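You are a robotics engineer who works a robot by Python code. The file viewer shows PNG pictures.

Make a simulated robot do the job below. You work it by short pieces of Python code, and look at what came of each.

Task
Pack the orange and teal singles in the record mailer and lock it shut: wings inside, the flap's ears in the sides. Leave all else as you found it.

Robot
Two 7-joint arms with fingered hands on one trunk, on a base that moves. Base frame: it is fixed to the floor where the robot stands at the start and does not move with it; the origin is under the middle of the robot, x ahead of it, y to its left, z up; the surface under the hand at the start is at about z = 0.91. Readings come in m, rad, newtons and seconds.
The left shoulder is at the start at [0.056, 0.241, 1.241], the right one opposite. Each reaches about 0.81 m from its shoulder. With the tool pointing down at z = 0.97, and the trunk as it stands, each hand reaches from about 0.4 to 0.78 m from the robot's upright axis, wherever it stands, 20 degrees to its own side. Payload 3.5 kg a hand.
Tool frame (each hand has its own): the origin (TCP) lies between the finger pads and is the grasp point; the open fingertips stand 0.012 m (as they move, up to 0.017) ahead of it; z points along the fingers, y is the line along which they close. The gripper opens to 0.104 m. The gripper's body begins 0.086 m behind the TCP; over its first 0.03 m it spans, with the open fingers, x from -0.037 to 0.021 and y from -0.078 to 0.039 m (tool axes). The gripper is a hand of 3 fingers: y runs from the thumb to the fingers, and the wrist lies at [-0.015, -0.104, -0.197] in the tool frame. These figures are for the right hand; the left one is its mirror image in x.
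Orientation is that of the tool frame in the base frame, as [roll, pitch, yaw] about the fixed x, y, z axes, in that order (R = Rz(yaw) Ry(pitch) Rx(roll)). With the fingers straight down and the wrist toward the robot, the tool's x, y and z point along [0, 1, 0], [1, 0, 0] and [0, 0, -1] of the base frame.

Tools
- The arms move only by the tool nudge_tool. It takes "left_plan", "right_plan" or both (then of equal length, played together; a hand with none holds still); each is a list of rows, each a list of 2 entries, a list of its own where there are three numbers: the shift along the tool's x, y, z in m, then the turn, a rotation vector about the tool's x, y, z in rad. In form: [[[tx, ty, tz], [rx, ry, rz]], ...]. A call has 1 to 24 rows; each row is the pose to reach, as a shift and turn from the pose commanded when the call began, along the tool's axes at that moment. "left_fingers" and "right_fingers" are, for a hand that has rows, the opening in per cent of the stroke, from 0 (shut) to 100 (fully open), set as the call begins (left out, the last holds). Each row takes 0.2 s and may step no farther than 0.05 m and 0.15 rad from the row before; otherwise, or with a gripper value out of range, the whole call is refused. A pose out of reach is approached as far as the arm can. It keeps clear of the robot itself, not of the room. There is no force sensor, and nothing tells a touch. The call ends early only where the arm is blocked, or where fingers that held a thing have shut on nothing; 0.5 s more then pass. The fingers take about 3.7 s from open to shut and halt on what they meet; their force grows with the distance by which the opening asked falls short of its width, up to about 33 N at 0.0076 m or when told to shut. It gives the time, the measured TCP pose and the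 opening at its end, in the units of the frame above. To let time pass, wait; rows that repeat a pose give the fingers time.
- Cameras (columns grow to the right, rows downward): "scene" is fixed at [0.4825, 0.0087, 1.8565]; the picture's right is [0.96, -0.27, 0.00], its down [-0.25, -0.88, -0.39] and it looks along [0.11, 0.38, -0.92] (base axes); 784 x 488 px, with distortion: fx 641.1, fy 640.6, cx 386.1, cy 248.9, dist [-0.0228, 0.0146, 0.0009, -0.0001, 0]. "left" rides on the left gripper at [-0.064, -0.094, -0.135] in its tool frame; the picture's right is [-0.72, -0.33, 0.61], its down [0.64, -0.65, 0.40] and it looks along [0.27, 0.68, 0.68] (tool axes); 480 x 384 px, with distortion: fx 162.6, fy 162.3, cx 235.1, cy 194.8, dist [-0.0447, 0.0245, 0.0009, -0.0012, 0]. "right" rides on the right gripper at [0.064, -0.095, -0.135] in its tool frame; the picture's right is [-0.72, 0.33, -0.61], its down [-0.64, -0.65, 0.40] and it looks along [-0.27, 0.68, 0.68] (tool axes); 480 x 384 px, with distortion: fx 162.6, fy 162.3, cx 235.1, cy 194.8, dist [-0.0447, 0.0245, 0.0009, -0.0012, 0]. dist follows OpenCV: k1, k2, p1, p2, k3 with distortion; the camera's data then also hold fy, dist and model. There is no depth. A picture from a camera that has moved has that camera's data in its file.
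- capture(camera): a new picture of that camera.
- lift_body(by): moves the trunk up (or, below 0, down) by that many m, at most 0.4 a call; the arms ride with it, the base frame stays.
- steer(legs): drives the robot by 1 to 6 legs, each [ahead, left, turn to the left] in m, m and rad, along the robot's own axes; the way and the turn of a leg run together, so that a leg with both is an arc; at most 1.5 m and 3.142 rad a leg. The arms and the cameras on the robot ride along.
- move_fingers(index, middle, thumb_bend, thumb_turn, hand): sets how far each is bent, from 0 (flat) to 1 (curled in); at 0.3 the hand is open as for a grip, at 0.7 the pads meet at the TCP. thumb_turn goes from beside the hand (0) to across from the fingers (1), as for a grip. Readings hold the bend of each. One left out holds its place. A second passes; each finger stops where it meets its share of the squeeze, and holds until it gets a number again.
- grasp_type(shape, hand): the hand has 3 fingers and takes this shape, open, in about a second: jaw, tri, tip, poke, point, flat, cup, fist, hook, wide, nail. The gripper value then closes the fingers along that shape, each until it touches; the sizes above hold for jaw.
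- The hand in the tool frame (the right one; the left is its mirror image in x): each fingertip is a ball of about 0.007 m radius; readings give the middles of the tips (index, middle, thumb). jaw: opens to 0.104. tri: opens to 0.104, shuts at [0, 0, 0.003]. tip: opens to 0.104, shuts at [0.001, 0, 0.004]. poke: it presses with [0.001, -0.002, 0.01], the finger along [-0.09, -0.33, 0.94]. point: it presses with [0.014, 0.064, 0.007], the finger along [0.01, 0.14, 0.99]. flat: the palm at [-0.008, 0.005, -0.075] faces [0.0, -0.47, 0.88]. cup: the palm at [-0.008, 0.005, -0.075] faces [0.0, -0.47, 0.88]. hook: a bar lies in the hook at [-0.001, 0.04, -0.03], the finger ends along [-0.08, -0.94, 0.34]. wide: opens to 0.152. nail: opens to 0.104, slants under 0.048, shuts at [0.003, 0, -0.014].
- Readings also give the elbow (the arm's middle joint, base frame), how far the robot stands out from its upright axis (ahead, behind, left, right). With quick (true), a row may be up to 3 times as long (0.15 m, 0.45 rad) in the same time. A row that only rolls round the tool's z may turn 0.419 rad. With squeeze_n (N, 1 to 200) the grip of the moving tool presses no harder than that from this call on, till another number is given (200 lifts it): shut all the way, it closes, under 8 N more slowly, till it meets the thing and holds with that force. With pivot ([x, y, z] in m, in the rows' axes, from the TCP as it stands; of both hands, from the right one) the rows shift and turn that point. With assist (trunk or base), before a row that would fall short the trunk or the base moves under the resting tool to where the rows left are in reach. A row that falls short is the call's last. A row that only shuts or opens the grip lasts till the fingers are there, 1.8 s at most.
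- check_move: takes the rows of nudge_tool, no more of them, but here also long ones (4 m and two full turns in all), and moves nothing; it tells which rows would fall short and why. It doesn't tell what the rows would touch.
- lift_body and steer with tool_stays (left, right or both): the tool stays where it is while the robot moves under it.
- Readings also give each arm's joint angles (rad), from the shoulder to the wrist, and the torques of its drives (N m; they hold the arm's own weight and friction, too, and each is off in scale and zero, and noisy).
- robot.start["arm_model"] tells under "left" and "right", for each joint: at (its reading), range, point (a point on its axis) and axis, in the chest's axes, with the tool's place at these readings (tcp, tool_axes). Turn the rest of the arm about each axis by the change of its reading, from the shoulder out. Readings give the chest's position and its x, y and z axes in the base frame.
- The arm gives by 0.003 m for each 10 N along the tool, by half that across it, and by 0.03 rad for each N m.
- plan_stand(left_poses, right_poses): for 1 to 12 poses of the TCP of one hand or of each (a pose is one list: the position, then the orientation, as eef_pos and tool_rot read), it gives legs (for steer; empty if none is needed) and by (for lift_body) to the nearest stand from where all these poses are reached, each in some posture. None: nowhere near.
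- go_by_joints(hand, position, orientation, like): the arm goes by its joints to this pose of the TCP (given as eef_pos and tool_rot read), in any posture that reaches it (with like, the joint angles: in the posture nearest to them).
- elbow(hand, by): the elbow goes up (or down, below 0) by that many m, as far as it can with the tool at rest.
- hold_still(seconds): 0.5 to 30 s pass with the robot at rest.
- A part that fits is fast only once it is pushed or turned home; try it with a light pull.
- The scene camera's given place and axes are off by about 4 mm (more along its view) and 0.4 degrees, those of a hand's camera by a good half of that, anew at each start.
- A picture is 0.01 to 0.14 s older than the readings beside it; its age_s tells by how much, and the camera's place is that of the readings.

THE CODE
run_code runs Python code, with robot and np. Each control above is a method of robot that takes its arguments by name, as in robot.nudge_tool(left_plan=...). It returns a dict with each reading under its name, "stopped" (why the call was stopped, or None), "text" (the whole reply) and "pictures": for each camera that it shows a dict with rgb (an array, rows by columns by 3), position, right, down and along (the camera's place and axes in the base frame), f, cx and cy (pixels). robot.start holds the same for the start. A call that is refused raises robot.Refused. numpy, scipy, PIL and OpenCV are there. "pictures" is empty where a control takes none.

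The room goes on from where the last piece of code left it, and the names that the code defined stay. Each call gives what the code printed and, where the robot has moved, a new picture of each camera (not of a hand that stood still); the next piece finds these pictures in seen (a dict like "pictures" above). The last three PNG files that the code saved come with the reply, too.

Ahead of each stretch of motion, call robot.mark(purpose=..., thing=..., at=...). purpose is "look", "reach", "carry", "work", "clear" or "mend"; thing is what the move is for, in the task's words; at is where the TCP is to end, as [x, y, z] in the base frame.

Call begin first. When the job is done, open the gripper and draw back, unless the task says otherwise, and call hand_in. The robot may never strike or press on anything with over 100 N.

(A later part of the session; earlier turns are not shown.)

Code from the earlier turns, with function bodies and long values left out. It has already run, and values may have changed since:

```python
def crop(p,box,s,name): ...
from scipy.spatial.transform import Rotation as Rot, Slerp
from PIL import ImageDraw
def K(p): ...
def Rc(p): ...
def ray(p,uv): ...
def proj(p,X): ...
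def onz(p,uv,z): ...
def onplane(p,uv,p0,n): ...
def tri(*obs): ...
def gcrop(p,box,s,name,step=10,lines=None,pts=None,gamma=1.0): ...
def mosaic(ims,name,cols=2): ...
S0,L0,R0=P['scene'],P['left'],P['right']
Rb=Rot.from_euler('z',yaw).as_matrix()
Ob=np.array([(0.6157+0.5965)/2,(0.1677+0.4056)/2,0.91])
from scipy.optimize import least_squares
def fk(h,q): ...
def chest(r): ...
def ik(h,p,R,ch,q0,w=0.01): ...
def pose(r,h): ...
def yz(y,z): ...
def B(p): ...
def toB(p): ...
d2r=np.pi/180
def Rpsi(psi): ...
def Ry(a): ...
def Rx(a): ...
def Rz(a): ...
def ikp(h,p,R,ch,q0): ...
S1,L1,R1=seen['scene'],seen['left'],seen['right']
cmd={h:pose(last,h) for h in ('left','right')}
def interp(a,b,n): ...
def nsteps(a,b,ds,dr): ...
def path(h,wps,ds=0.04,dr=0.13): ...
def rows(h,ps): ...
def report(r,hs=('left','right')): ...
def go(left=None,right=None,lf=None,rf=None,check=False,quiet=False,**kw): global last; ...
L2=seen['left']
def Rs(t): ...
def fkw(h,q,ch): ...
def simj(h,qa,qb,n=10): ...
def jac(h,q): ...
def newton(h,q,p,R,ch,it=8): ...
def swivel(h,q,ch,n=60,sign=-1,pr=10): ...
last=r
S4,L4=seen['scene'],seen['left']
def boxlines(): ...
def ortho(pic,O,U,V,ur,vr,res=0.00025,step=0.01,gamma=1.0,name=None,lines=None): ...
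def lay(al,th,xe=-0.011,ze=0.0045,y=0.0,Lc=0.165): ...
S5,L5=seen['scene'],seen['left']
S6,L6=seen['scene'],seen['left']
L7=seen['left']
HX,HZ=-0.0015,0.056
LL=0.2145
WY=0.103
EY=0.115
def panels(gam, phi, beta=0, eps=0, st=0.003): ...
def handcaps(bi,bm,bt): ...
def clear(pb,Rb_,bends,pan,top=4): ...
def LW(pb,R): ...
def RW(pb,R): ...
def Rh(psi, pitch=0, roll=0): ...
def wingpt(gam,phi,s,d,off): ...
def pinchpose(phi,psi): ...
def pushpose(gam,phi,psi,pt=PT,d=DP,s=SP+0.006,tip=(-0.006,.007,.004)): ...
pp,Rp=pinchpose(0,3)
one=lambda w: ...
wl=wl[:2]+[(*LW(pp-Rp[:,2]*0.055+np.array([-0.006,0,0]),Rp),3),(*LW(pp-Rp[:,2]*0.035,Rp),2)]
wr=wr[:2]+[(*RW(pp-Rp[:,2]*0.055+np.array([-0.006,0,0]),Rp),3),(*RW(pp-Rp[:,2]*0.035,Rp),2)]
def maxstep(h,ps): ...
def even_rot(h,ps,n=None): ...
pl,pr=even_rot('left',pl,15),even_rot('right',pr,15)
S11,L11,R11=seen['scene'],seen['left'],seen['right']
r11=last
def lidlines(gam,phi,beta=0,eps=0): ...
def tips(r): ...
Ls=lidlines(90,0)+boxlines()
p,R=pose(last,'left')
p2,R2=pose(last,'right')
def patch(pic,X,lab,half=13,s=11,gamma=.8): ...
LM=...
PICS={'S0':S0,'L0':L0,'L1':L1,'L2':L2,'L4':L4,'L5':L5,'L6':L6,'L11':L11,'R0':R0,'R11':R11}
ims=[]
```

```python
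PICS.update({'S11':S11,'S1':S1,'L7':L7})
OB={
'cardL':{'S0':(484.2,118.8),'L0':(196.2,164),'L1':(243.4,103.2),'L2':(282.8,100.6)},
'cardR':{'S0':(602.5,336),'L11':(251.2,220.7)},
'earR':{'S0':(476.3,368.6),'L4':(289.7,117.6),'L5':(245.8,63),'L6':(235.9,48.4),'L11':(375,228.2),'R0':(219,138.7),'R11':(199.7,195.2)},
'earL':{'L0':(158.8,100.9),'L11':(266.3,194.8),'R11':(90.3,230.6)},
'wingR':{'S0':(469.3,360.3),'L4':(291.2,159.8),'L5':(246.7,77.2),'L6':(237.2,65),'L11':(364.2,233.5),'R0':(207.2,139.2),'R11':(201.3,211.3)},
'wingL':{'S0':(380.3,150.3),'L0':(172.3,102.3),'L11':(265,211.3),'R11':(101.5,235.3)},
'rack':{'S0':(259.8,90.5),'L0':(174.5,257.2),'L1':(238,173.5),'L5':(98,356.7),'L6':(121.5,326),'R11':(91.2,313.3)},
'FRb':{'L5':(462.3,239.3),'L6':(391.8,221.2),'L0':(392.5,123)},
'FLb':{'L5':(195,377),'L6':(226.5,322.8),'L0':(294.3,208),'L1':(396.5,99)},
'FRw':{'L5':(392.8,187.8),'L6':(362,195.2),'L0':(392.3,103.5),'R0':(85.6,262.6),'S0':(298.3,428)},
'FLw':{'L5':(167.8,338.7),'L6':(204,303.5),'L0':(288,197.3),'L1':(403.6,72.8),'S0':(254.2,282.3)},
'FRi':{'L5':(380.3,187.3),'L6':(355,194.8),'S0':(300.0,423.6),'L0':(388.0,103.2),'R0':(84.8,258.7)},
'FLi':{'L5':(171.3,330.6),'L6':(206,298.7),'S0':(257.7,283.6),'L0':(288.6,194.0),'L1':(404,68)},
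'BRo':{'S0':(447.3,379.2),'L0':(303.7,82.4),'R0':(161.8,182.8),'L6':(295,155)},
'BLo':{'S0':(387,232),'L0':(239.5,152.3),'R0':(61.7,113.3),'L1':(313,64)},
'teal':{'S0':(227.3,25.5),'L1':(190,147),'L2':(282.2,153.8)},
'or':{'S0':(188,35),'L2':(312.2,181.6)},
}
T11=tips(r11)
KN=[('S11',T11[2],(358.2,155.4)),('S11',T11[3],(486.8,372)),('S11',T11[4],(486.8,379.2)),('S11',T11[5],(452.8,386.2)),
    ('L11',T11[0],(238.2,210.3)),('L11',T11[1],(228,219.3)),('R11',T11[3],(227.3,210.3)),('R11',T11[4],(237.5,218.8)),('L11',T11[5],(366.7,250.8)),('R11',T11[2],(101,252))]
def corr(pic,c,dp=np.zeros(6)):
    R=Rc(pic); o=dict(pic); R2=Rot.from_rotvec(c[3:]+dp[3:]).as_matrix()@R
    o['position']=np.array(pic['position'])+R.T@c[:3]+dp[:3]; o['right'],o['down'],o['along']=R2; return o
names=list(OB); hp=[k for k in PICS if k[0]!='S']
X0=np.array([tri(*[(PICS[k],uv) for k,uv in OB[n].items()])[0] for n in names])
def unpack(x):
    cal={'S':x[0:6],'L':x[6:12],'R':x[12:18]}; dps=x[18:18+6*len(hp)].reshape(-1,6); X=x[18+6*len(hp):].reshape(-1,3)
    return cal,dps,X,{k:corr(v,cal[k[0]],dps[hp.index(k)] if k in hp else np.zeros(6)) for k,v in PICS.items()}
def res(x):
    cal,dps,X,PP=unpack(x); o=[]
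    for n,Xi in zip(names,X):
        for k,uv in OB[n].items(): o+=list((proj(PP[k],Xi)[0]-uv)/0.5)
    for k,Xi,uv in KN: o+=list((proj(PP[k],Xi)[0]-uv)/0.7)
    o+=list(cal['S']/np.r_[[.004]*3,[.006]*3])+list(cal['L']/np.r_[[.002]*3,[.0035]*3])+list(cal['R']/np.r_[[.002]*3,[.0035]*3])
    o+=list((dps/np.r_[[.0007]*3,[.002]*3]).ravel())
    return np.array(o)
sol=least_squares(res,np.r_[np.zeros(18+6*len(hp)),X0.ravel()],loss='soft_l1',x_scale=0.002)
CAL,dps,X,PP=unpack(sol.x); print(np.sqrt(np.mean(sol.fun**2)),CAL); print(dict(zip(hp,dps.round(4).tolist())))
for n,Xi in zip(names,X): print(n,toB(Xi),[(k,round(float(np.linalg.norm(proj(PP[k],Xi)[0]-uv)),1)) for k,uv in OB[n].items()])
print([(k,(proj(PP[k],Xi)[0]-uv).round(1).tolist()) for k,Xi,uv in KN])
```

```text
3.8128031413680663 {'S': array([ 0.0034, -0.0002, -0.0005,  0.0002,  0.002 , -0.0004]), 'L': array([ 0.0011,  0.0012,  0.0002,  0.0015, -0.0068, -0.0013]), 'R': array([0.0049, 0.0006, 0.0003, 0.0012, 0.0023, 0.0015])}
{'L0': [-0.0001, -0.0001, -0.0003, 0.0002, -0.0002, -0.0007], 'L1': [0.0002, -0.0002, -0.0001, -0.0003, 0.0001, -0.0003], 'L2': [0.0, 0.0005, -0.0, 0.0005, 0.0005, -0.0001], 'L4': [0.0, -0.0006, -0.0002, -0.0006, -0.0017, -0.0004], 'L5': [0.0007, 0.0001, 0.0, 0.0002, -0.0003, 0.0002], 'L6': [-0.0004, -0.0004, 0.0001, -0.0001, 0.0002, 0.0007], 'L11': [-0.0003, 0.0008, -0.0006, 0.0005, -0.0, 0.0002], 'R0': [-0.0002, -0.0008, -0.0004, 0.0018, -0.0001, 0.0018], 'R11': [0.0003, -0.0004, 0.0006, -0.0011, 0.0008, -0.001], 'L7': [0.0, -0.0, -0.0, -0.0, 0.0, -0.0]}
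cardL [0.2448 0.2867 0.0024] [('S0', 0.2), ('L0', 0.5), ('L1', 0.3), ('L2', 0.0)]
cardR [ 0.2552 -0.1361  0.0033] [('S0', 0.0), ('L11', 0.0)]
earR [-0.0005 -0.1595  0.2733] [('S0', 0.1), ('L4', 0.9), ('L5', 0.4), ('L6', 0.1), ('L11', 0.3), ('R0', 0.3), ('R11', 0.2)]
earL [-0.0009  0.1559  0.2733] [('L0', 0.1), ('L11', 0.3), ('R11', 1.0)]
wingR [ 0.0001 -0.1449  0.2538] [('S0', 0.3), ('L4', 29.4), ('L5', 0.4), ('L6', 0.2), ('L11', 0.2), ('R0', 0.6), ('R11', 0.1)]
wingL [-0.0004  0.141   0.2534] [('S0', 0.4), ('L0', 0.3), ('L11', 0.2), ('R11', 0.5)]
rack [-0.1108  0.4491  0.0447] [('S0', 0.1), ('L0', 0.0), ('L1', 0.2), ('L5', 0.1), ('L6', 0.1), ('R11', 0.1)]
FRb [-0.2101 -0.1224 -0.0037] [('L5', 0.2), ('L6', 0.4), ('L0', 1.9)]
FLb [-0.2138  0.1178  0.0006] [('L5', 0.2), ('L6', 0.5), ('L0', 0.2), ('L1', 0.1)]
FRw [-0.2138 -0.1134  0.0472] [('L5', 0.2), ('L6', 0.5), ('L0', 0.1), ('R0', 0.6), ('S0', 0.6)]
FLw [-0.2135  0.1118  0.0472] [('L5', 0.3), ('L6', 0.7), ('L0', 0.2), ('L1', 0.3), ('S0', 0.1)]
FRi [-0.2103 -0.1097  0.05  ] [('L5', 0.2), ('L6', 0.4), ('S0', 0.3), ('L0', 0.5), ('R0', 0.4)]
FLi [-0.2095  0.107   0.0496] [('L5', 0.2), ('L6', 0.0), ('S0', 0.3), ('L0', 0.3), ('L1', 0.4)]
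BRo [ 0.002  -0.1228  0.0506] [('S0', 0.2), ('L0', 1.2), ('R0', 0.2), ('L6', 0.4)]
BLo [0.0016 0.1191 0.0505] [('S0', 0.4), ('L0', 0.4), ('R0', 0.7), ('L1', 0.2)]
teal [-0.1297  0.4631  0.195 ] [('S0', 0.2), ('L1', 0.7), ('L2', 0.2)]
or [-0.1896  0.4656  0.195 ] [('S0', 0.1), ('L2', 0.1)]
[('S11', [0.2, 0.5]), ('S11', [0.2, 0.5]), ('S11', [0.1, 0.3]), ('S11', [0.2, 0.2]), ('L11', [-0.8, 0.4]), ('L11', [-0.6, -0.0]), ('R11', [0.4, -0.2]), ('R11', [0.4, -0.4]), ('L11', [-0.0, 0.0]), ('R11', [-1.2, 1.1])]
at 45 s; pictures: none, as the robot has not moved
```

```python
Ob_old=Ob.copy(); Ob=Ob+Rb@np.array([0.0023,-0.0015,-0.003]); Ob0,Rb0=Ob.copy(),Rb.copy()
HX,HZ,LL,WY,EY=-0.0014,0.0542,0.216,0.1037,0.116
def cal(pics): return {k:corr(v,CAL[k[0].upper()]) for k,v in pics.items()}
def snap(): return cal({c:robot.capture(camera=c)['pictures'][c] for c in ('scene','left','right')})
def boxlines():
    L=[]
    for s in (1,-1):
        L.append(B([[-.003,.1083*s,.053],[-.2122,.1083*s,.053],[-.2122,.1195*s,.053]]))
        L.append(B([[0,.121*s,.052],[-.216,.121*s,.052],[-.216,.121*s,0.002],[0,.121*s,0.002]]))
        L.append(B([[-.216,0,.0502],[-.216,.1128*s,.0502],[-.216,.1128*s,.002],[-.216,0,.002]]))
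    return L
def both(ws):
    return path('left',[(*LW(w[0],w[1]),w[2]) for w in ws]),path('right',[(*RW(w[0],w[1]),w[2]) for w in ws])
DP=0.026; SP=0.162
pp,Rp=pinchpose(0,3)
robot.mark(purpose='reach',thing="mailer's wings",at=LW(pp,Rp)[0].tolist())
r=go(*both([(pp,Rp,3)]),lf=15,rf=15,quiet=True)
r=go([cmd['left']],[cmd['right']],lf=0,rf=0,squeeze_n=16)
```

```text
t 47.4 stopped None
  left p [0.5962 0.4158 1.1257] box [-0.0023  0.131   0.2187] err [-0.0012 -0.0018  0.0005] [ 0.001 -0.006 -0.002] w 0.0 bend [0.69, 0.7, 0.7, 1.0]
     q [0.908, 0.358, -0.246, 1.349, 1.307, -0.998, 0.653] tq [12.78, 2.22, 3.25, 3.67, 0.13, 0.21, -0.08] elb [0.2111, 0.5999, 1.0604] 
     tips [[-0.0047, 0.007, 0.0049], [0.0114, 0.0052, 0.0029], [-0.0002, -0.0055, 0.0035]]
  right p [0.6188 0.1534 1.1239] box [ 0.0002 -0.1323  0.2169] err [ 0.0013  0.0005 -0.0013] [-0.002 -0.001 -0.001] w 0.0 bend [0.71, 0.7, 0.7, 1.0]
     q [0.976, 0.553, -0.504, 1.339, 1.543, -0.822, 0.668] tq [13.85, 2.84, 4.69, 3.97, 0.38, 0.78, -0.01] elb [0.2666, -0.1209, 1.0874] 
     tips [[0.0062, 0.0063, 0.0023], [-0.0114, 0.0067, 0.004], [-0.0002, -0.0059, 0.0029]]
at 47 s; pictures: scene, right, left
```

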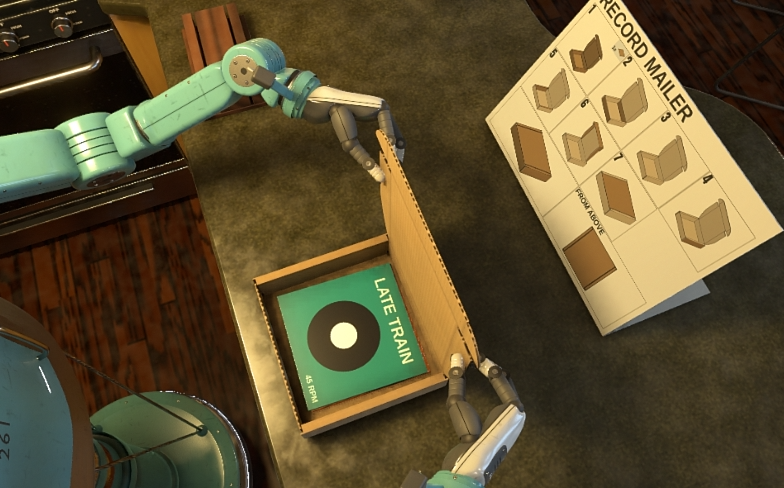

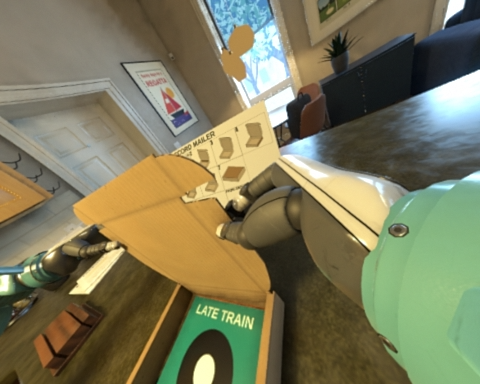

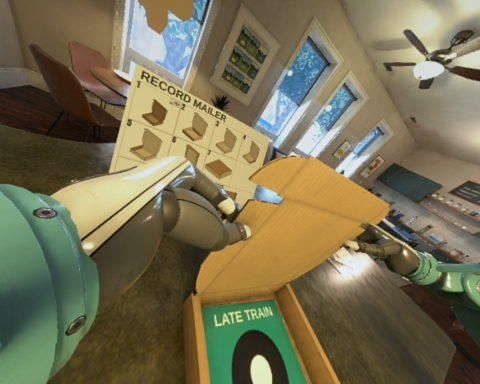

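```python
robot.mark(purpose='work',thing="mailer's wings",at=LW(*pinchpose(72,62))[0].tolist())
ws=[(*pinchpose(a,b),1) for a,b in [(2,8),(6,14),(11,20),(17,26),(23,32),(29,38),(35,44),(41,49)]]
r=go(*both(ws))
V=snap()
def show(V,Ls,name='a.png',sb=(230,90,540,450),lb=(140,100,440,384),rb=(30,100,330,384),pts=None):
    a=gcrop(V['scene'],sb,1100/(sb[3]-sb[1]),None,lines=Ls,pts=pts,step=20); a.save(name)
    mosaic([gcrop(V['left'],lb,900/(lb[2]-lb[0]),None,lines=Ls,pts=pts,step=20),gcrop(V['right'],rb,900/(rb[2]-rb[0]),None,lines=Ls,pts=pts,step=20)],'b'+name)
show(V,lidlines(90,41)+boxlines())
```

```text
t 49.5 stopped None
  left p [0.5777 0.4104 1.1268] box [-0.0212  0.1271  0.2198] err [-0.0009  0.0013  0.0016] [ 0.006 -0.005 -0.005] w 0.0 bend [0.7, 0.68, 0.7, 1.0]
     q [0.644, 0.18, -0.398, 1.948, -0.12, -1.143, 1.815] tq [10.56, -2.41, 0.55, 4.31, 0.57, 0.81, -0.13] elb [0.1699, 0.543, 0.997] 
     tips [[-0.0042, 0.0052, 0.0048], [0.0114, 0.0089, 0.005], [0.001, -0.0051, 0.0016]]
  right p [0.5979 0.1539 1.1256] box [-0.0206 -0.1302  0.2186] err [ 0.0002 -0.0046  0.0004] [ 0.006 -0.001 -0.003] w 0.0 bend [0.7, 0.67, 0.7, 1.0]
     q [0.672, 0.305, -0.452, 1.962, -0.073, -1.147, 1.932] tq [12.27, -1.52, 1.67, 5.6, 0.24, 1.36, 0.02] elb [0.2183, -0.0608, 1.0048] 
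     tips [[0.0061, 0.0073, 0.0045], [-0.0116, 0.01, 0.005], [-0.0013, -0.0052, 0.0019]]
at 50 s; pictures: scene, right, left, a.png, ba.png
```

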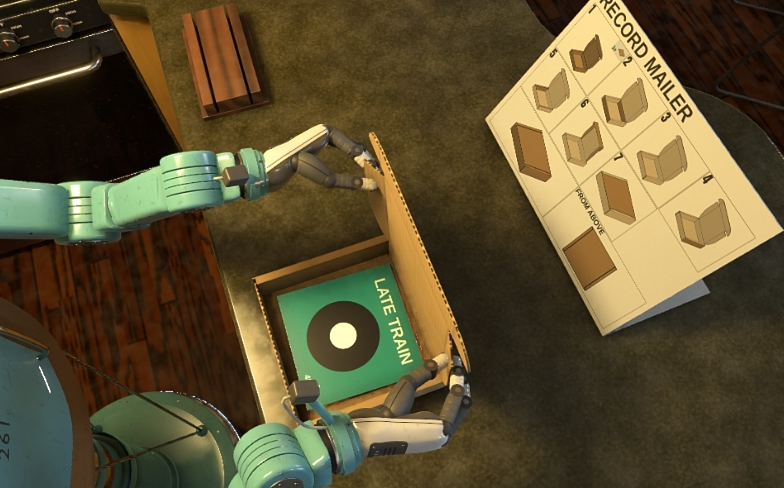

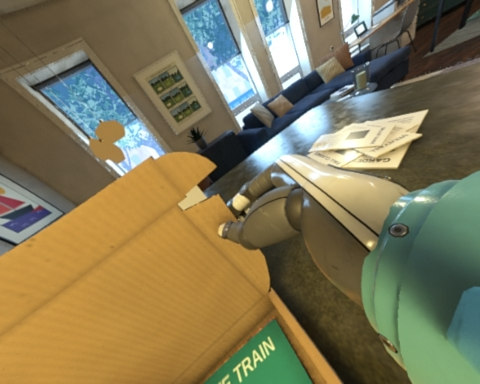

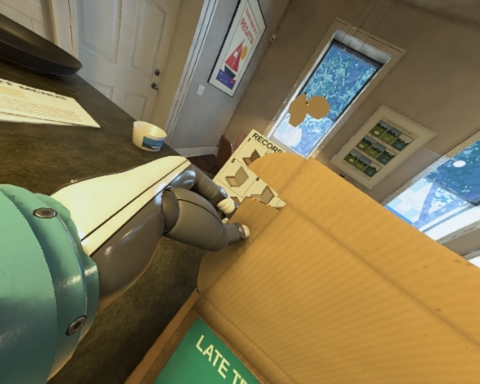

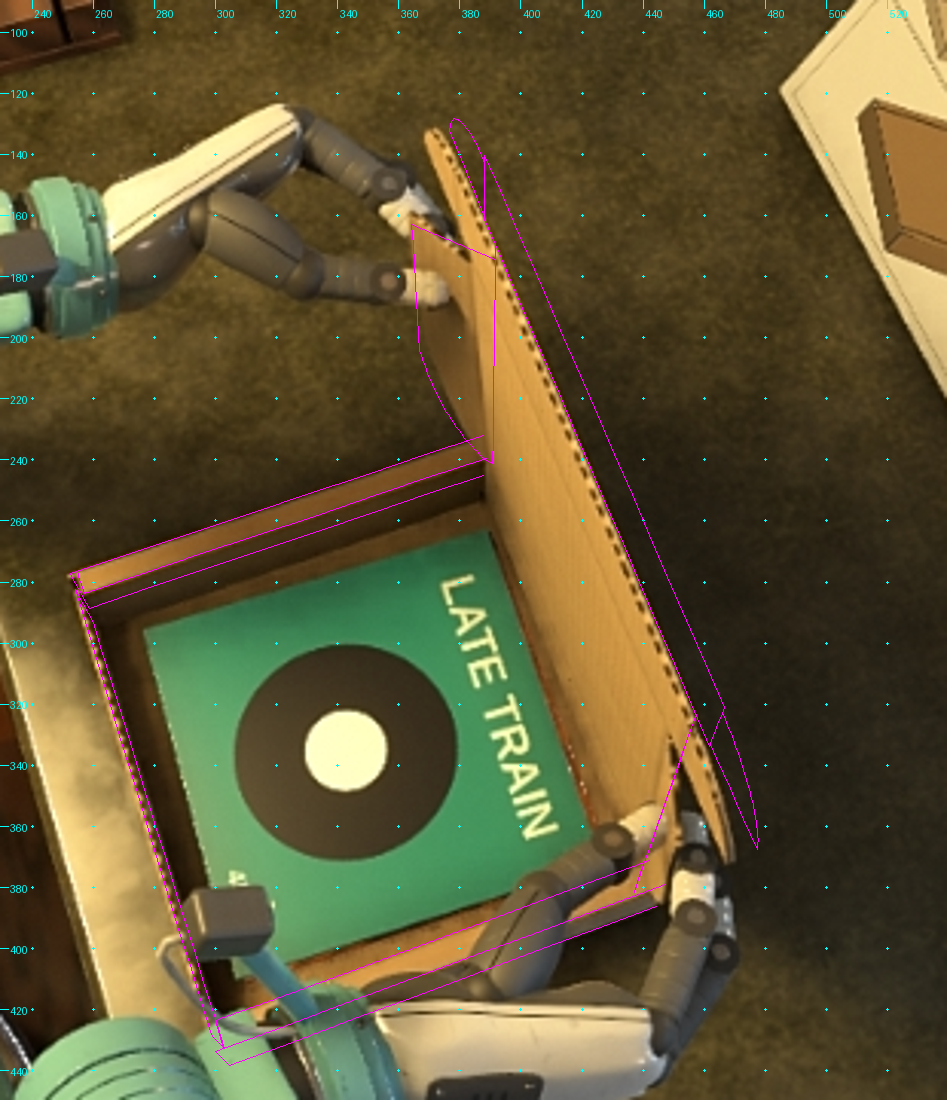

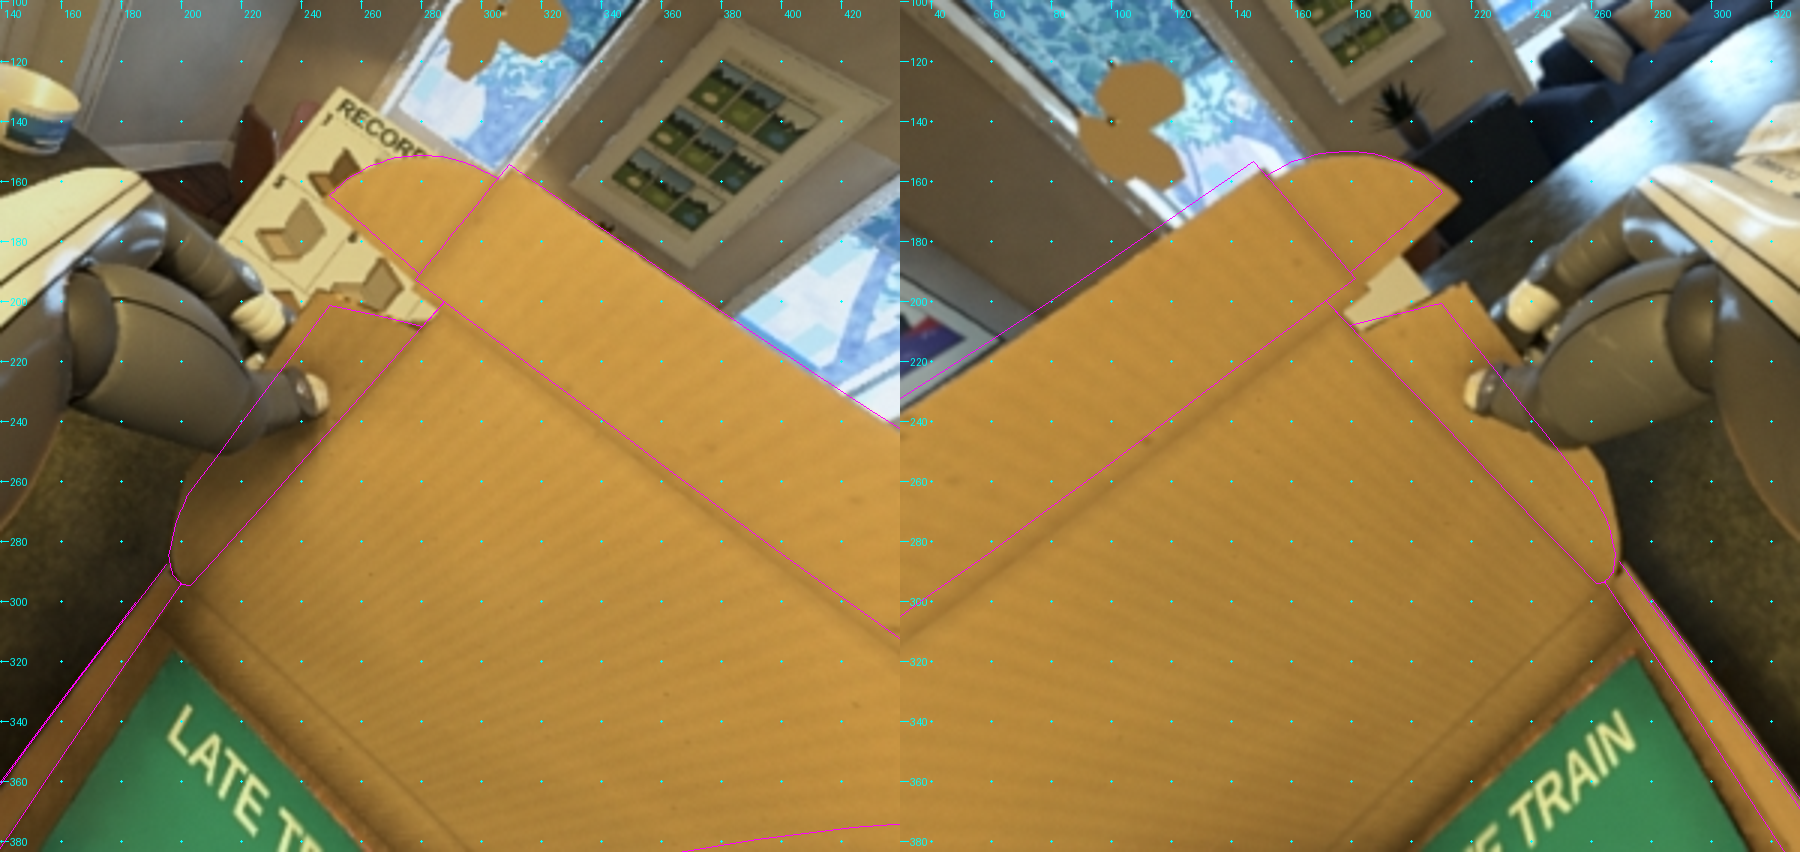

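```python
ws=[(*pinchpose(a,b),1) for a,b in [(48,54),(55,58),(62,61),(69,63),(75,64),(80,64)]]
r=go(*both(ws))
V=snap(); show(V,lidlines(89,75)+boxlines(),pts=tips(last))
```

```text
t 51.3 stopped None
  left p [0.5707 0.3967 1.1258] box [-0.0292  0.1139  0.2188] err [-0.      0.0039  0.0006] [-0.001 -0.004  0.009] w 0.0 bend [0.68, 0.7, 0.7, 1.0]
     q [0.745, 0.157, -0.658, 1.913, -0.468, -1.431, 2.173] tq [10.61, -4.94, -0.71, 4.77, 1.25, 1.63, -0.15] elb [0.1906, 0.5312, 1.0109] 
     tips [[-0.0028, 0.007, 0.0054], [0.0104, 0.0066, 0.0032], [0.0001, -0.005, 0.0031]]
  right p [0.5867 0.1666 1.1247] box [-0.0308 -0.1167  0.2177] err [-0.0008 -0.0068 -0.0005] [ 0.    -0.004 -0.013] w 0.0002 bend [0.7, 0.69, 0.71, 1.0]
     q [0.738, 0.206, -0.648, 1.943, -0.438, -1.435, 2.182] tq [12.62, -4.6, -0.16, 5.78, 0.44, 2.28, 0.0] elb [0.233, -0.022, 1.0126] 
     tips [[0.0061, 0.0073, 0.0045], [-0.0093, 0.0077, 0.0041], [0.0008, -0.0048, 0.0019]]
at 52 s; pictures: scene, right, left, a.png, ba.png
```

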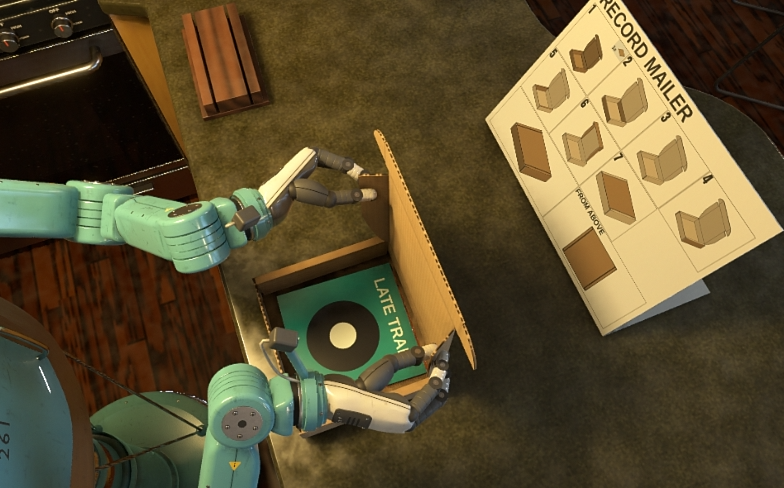

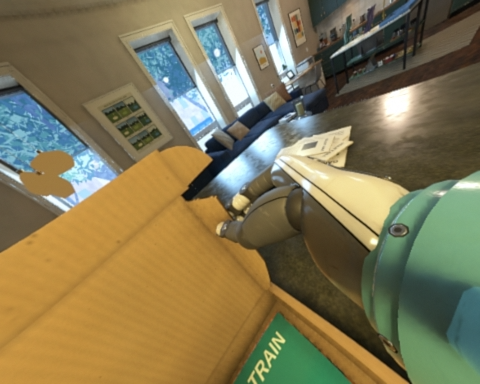

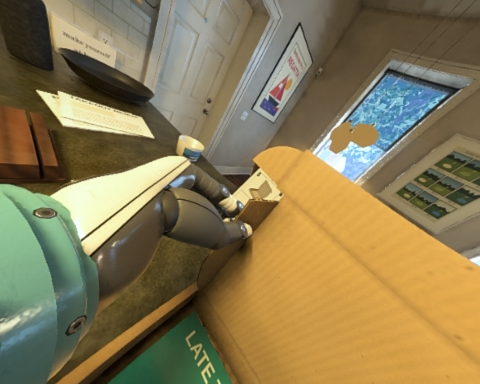

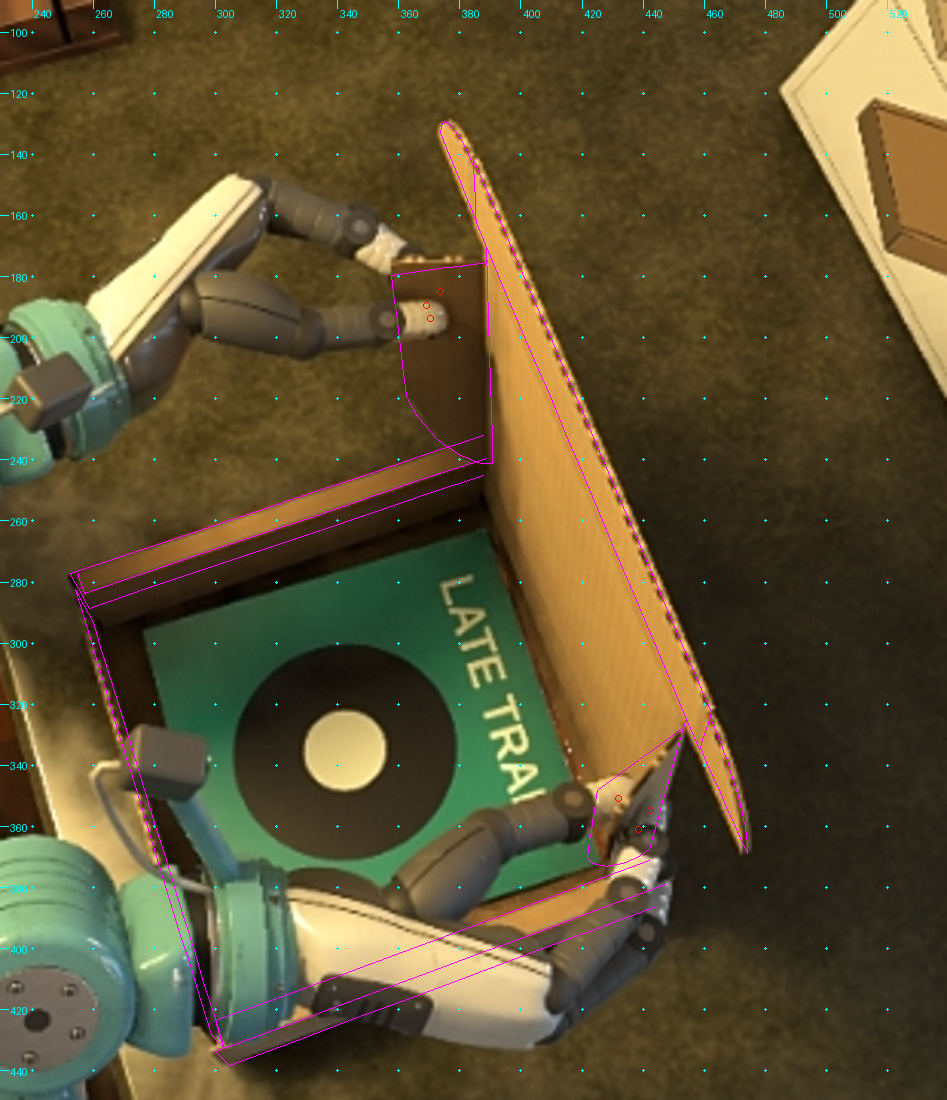

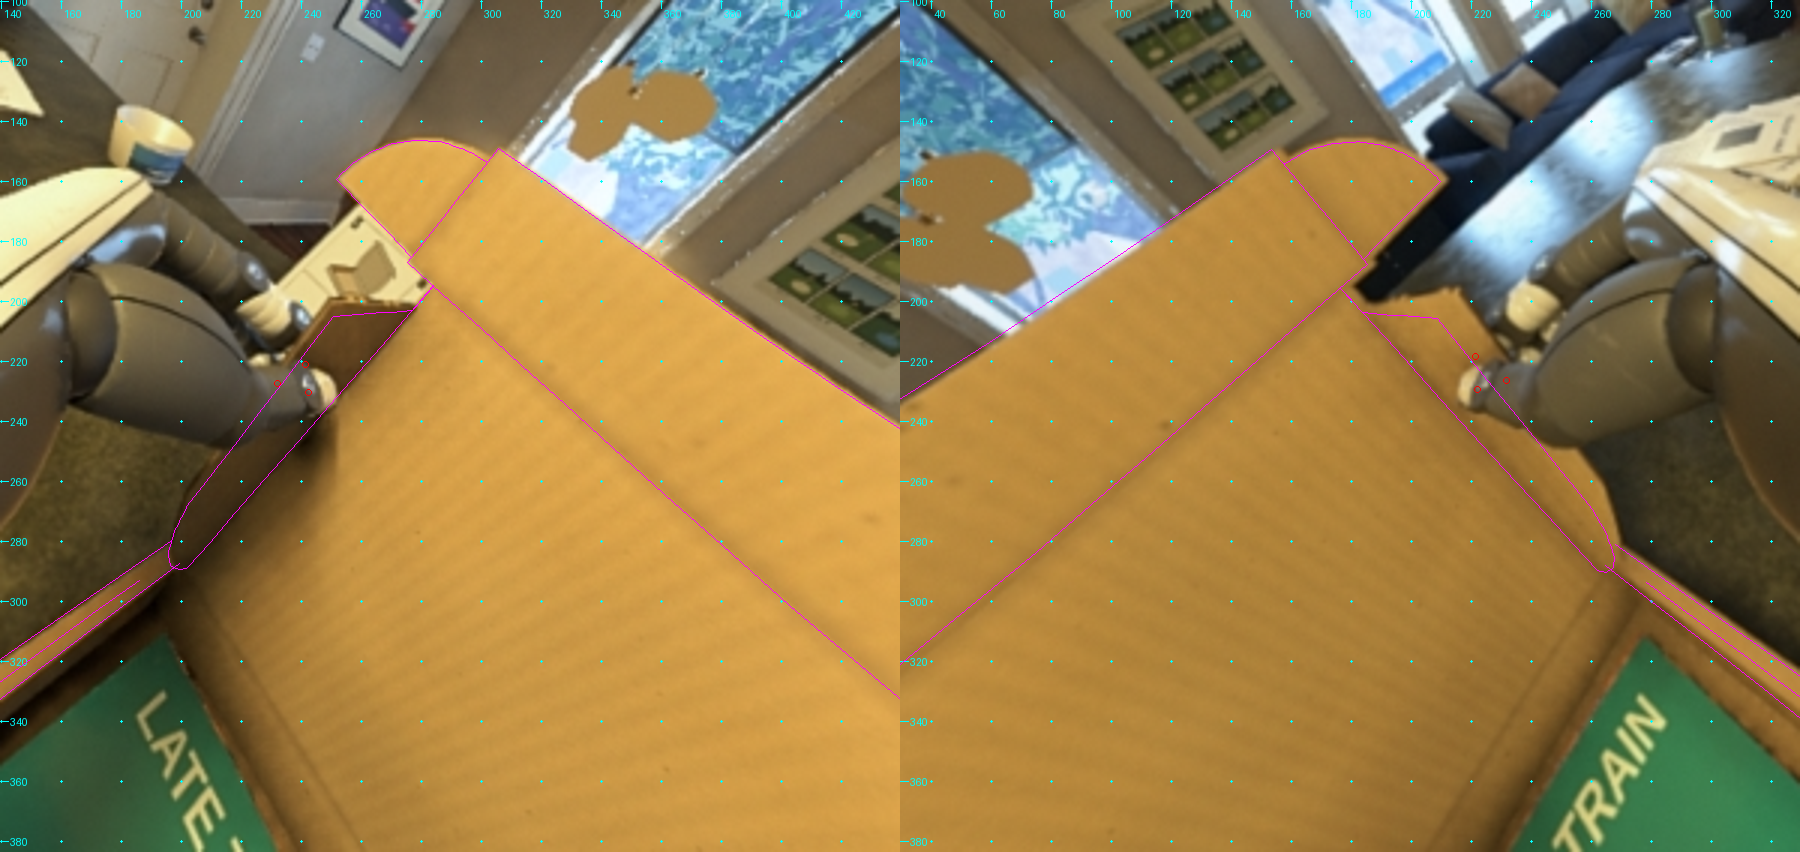

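```python
print(toB(np.array(tips(last))))
for h in ('left','right'):
    r=robot.move_fingers(thumb_bend=0.35,hand=h); last=r
report(r); print(toB(np.array(tips(last))))
```

```text
[[-0.0208  0.1177  0.2198]
 [-0.0265  0.1199  0.2079]
 [-0.0287  0.1082  0.2178]
 [-0.0221 -0.1207  0.2221]
 [-0.0265 -0.1233  0.2076]
 [-0.031  -0.1115  0.2179]]
t 54.3 stopped None
  left p [0.5701 0.3955 1.1258] box [-0.0299  0.1128  0.2188] err [-0.0006  0.0027  0.0006] [-0.004 -0.001  0.004] w 0.0475 bend [0.64, 0.67, 0.33, 1.0]
     q [0.745, 0.155, -0.66, 1.913, -0.464, -1.431, 2.173] tq [11.06, -3.79, 1.24, 4.4, 0.22, 1.28, -0.08] elb [0.1906, 0.5312, 1.0109] 
     tips [[-0.0089, 0.0106, 0.0059], [0.0112, 0.0098, 0.0051], [0.0036, -0.0504, 0.004]]
  right p [0.586  0.1695 1.1249] box [-0.0313 -0.1138  0.2179] err [-0.0015 -0.0039 -0.0003] [ 0.003 -0.003 -0.01 ] w 0.0458 bend [0.66, 0.66, 0.35, 1.0]
     q [0.738, 0.204, -0.649, 1.941, -0.436, -1.433, 2.182] tq [12.03, -3.3, 1.12, 5.12, 0.03, 1.66, 0.01] elb [0.2333, -0.021, 1.0099] 
     tips [[0.0063, 0.0109, 0.0052], [-0.0084, 0.0107, 0.0048], [-0.005, -0.0493, 0.0038]]
[[-0.0178  0.1187  0.2254]
 [-0.0244  0.1209  0.2065]
 [-0.0494  0.0662  0.2143]
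 [-0.0204 -0.1207  0.2223]
 [-0.0248 -0.1226  0.2084]
 [-0.0506 -0.0684  0.212 ]]
at 54 s; pictures: scene, right, left
```

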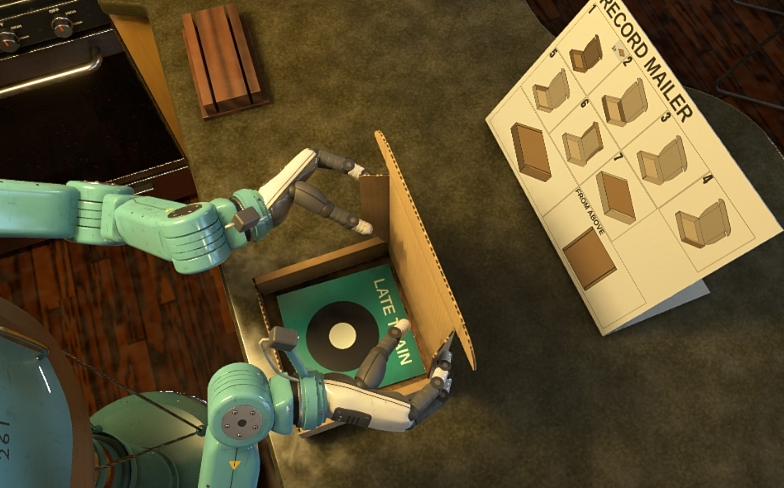

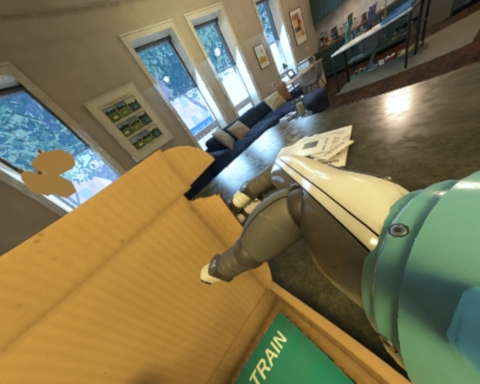

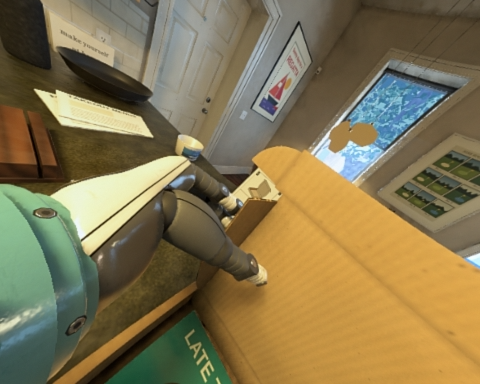

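```python
def pushpose(gam,phi,psi,pt,d,s=0.1612,give=0.006,roll=0):
    R=Rh(psi,pt,roll); return wingpt(gam,phi,s,d,.0083)-R@np.array([.002,.0105,.005])-np.array([0,give,0]),R
print(pushpose(89.3,66,64,18,.0234,give=.0033)[0],toB(cmd['left'][0]))
robot.mark(purpose='work',thing="mailer's wings",at=LW(*pushpose(89,97,60,10,.0195))[0].tolist())
ws=[(*pushpose(89.3,74,63,16,.0224,give=.004),1),(*pushpose(89.2,82,62,14,.0214,give=.005),1),(*pushpose(89.1,90,61,12,.0204,give=.0055),1),(*pushpose(89,97,60,10,.0195),1)]
r=go(*both(ws)); print(toB(np.array(tips(last))))
V=snap(); show(V,lidlines(89,95)+boxlines(),pts=tips(last))
```

```text
[-0.0297  0.1099  0.2186] [-0.0295  0.11    0.2182]
t 56.0 stopped None
  left p [0.5662 0.3778 1.1246] box [-0.0352  0.0954  0.2176] err [-0.0013 -0.0014 -0.0003] [ 0.006 -0.002 -0.   ] w 0.0475 bend [0.64, 0.68, 0.33, 1.0]
     q [0.712, 0.225, -0.735, 1.923, -0.51, -1.279, 2.347] tq [10.49, -1.92, 3.0, 4.06, -0.34, 0.8, -0.05] elb [0.1793, 0.5465, 1.0044] 
     tips [[-0.0089, 0.0106, 0.0059], [0.0112, 0.0094, 0.0054], [0.0036, -0.0504, 0.004]]
  right p [0.5814 0.1859 1.1257] box [-0.0346 -0.0971  0.2187] err [-0.0008 -0.0004  0.0008] [-0.001  0.001  0.001] w 0.0482 bend [0.64, 0.64, 0.35, 1.0]
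     q [0.67, 0.229, -0.665, 1.951, -0.494, -1.25, 2.295] tq [11.24, -1.73, 2.16, 4.14, -0.3, 1.0, -0.03] elb [0.2142, -0.031, 0.9982] 
     tips [[0.0077, 0.0119, 0.0053], [-0.0092, 0.0129, 0.0059], [-0.0043, -0.0507, 0.003]]
[[-0.0235  0.1009  0.2254]
 [-0.0275  0.1019  0.2057]
 [-0.0575  0.0501  0.2131]
 [-0.023  -0.1041  0.2254]
 [-0.0245 -0.1061  0.2086]
 [-0.0581 -0.0521  0.2139]]
at 56 s; pictures: scene, right, left, a.png, ba.png
```

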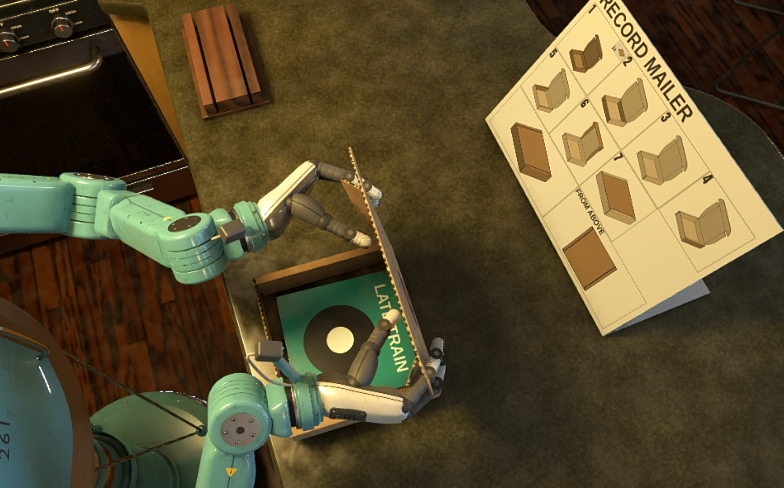

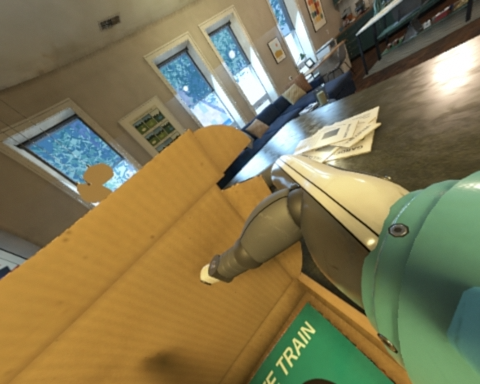

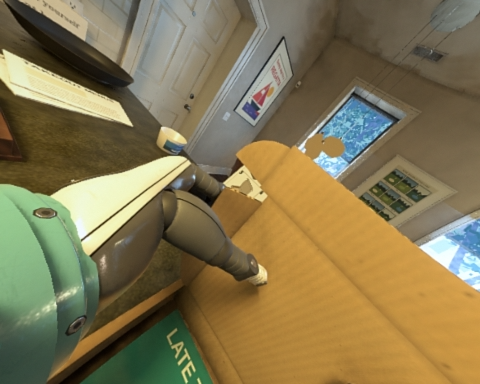

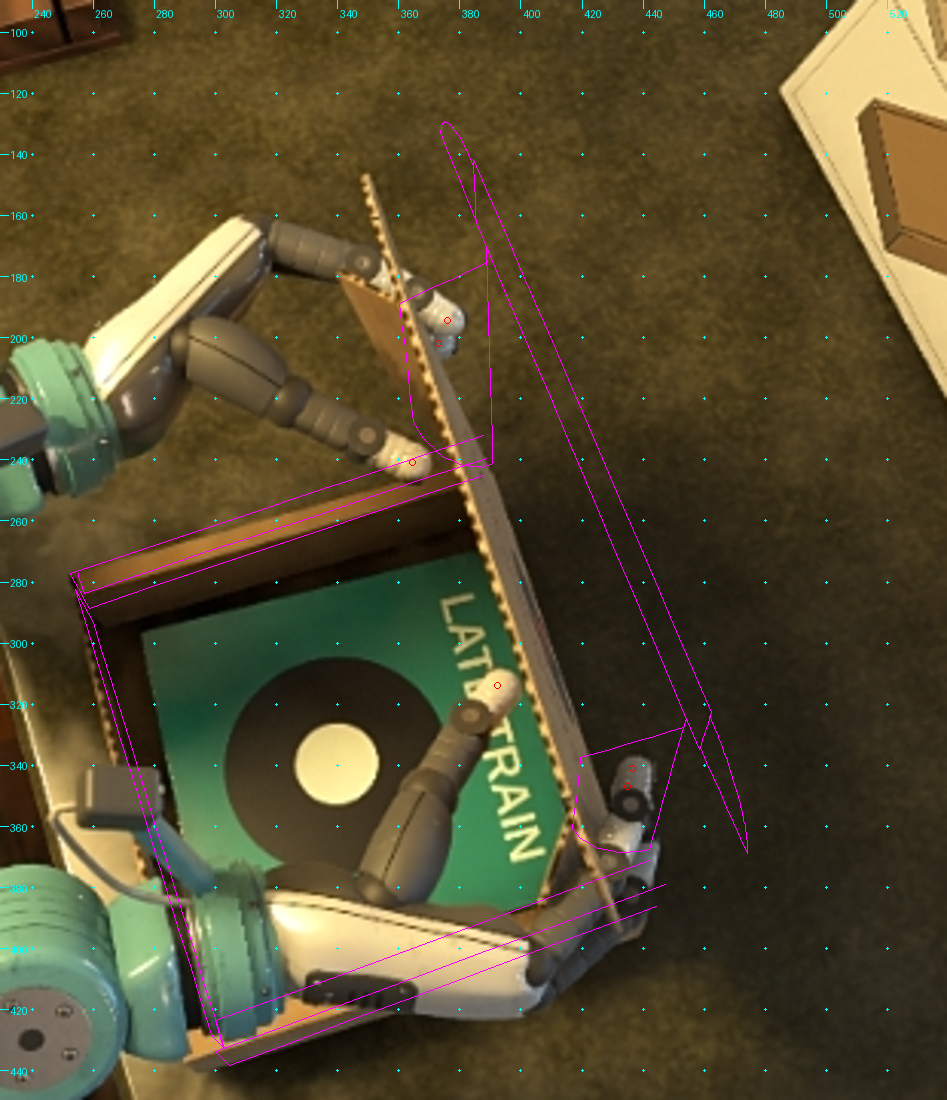

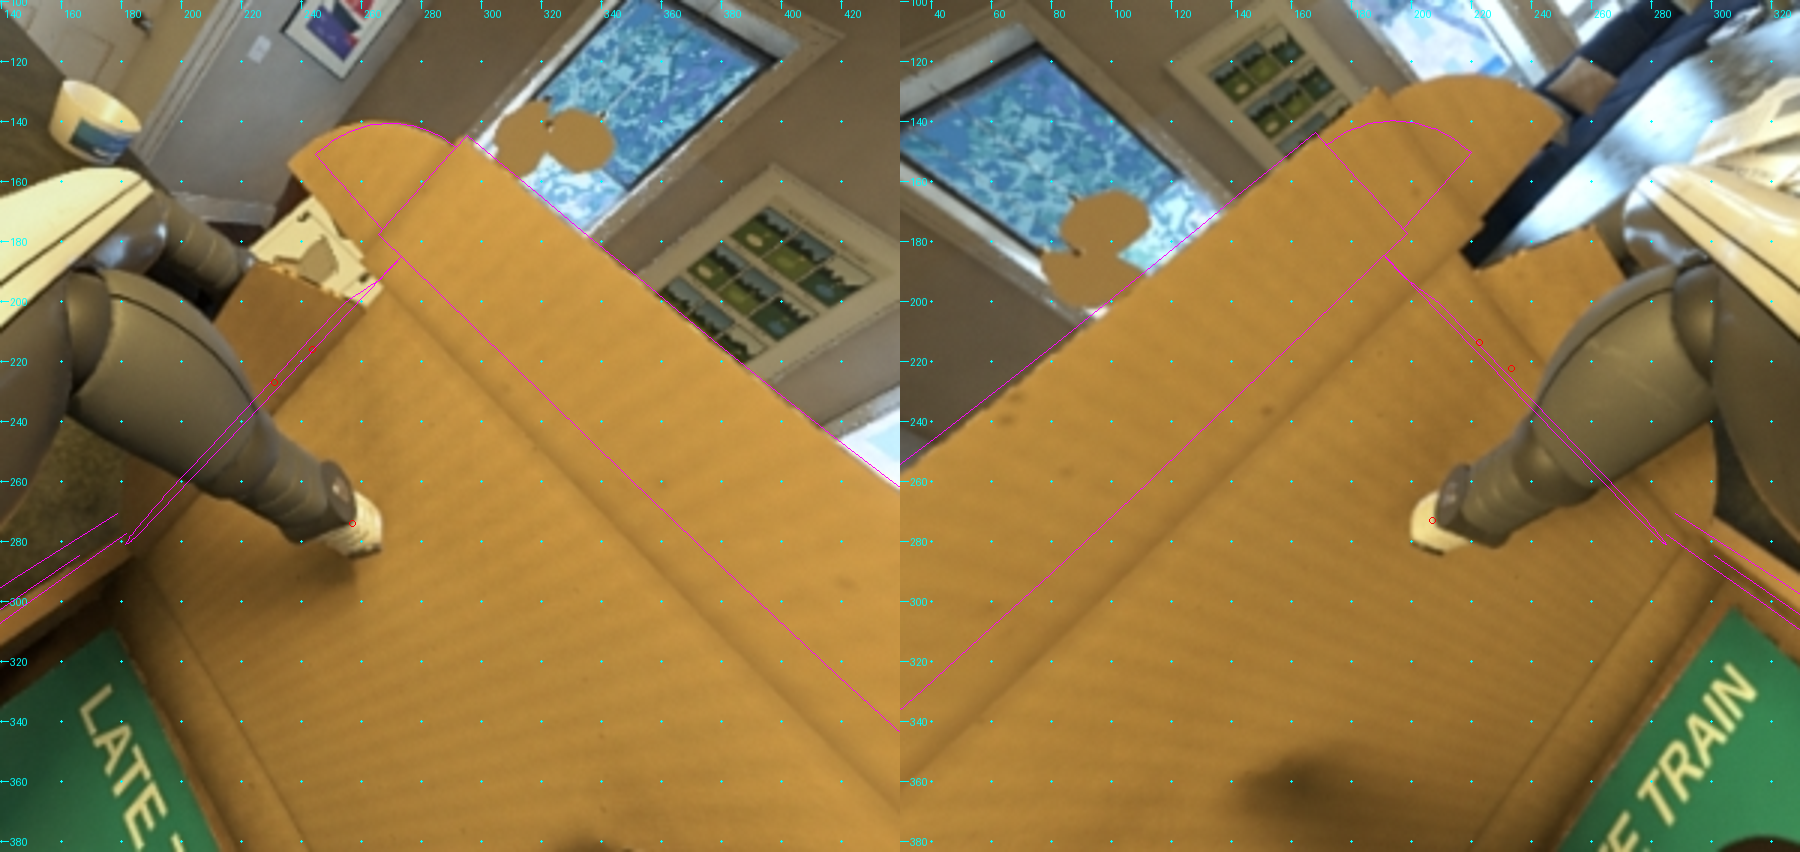

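```python
V12=V; r12=last
gcrop(V['scene'],(235,135,405,305),7,'a.png',gamma=.7)
gcrop(V['scene'],(265,300,465,450),7,'b.png',gamma=.7)
mosaic([gcrop(V['left'],(100,130,330,384),4,None,gamma=.9),gcrop(V['right'],(160,110,390,384),4,None,gamma=.9)],'c.png')
```

```text
at 56 s; pictures: a.png, b.png, c.png
```

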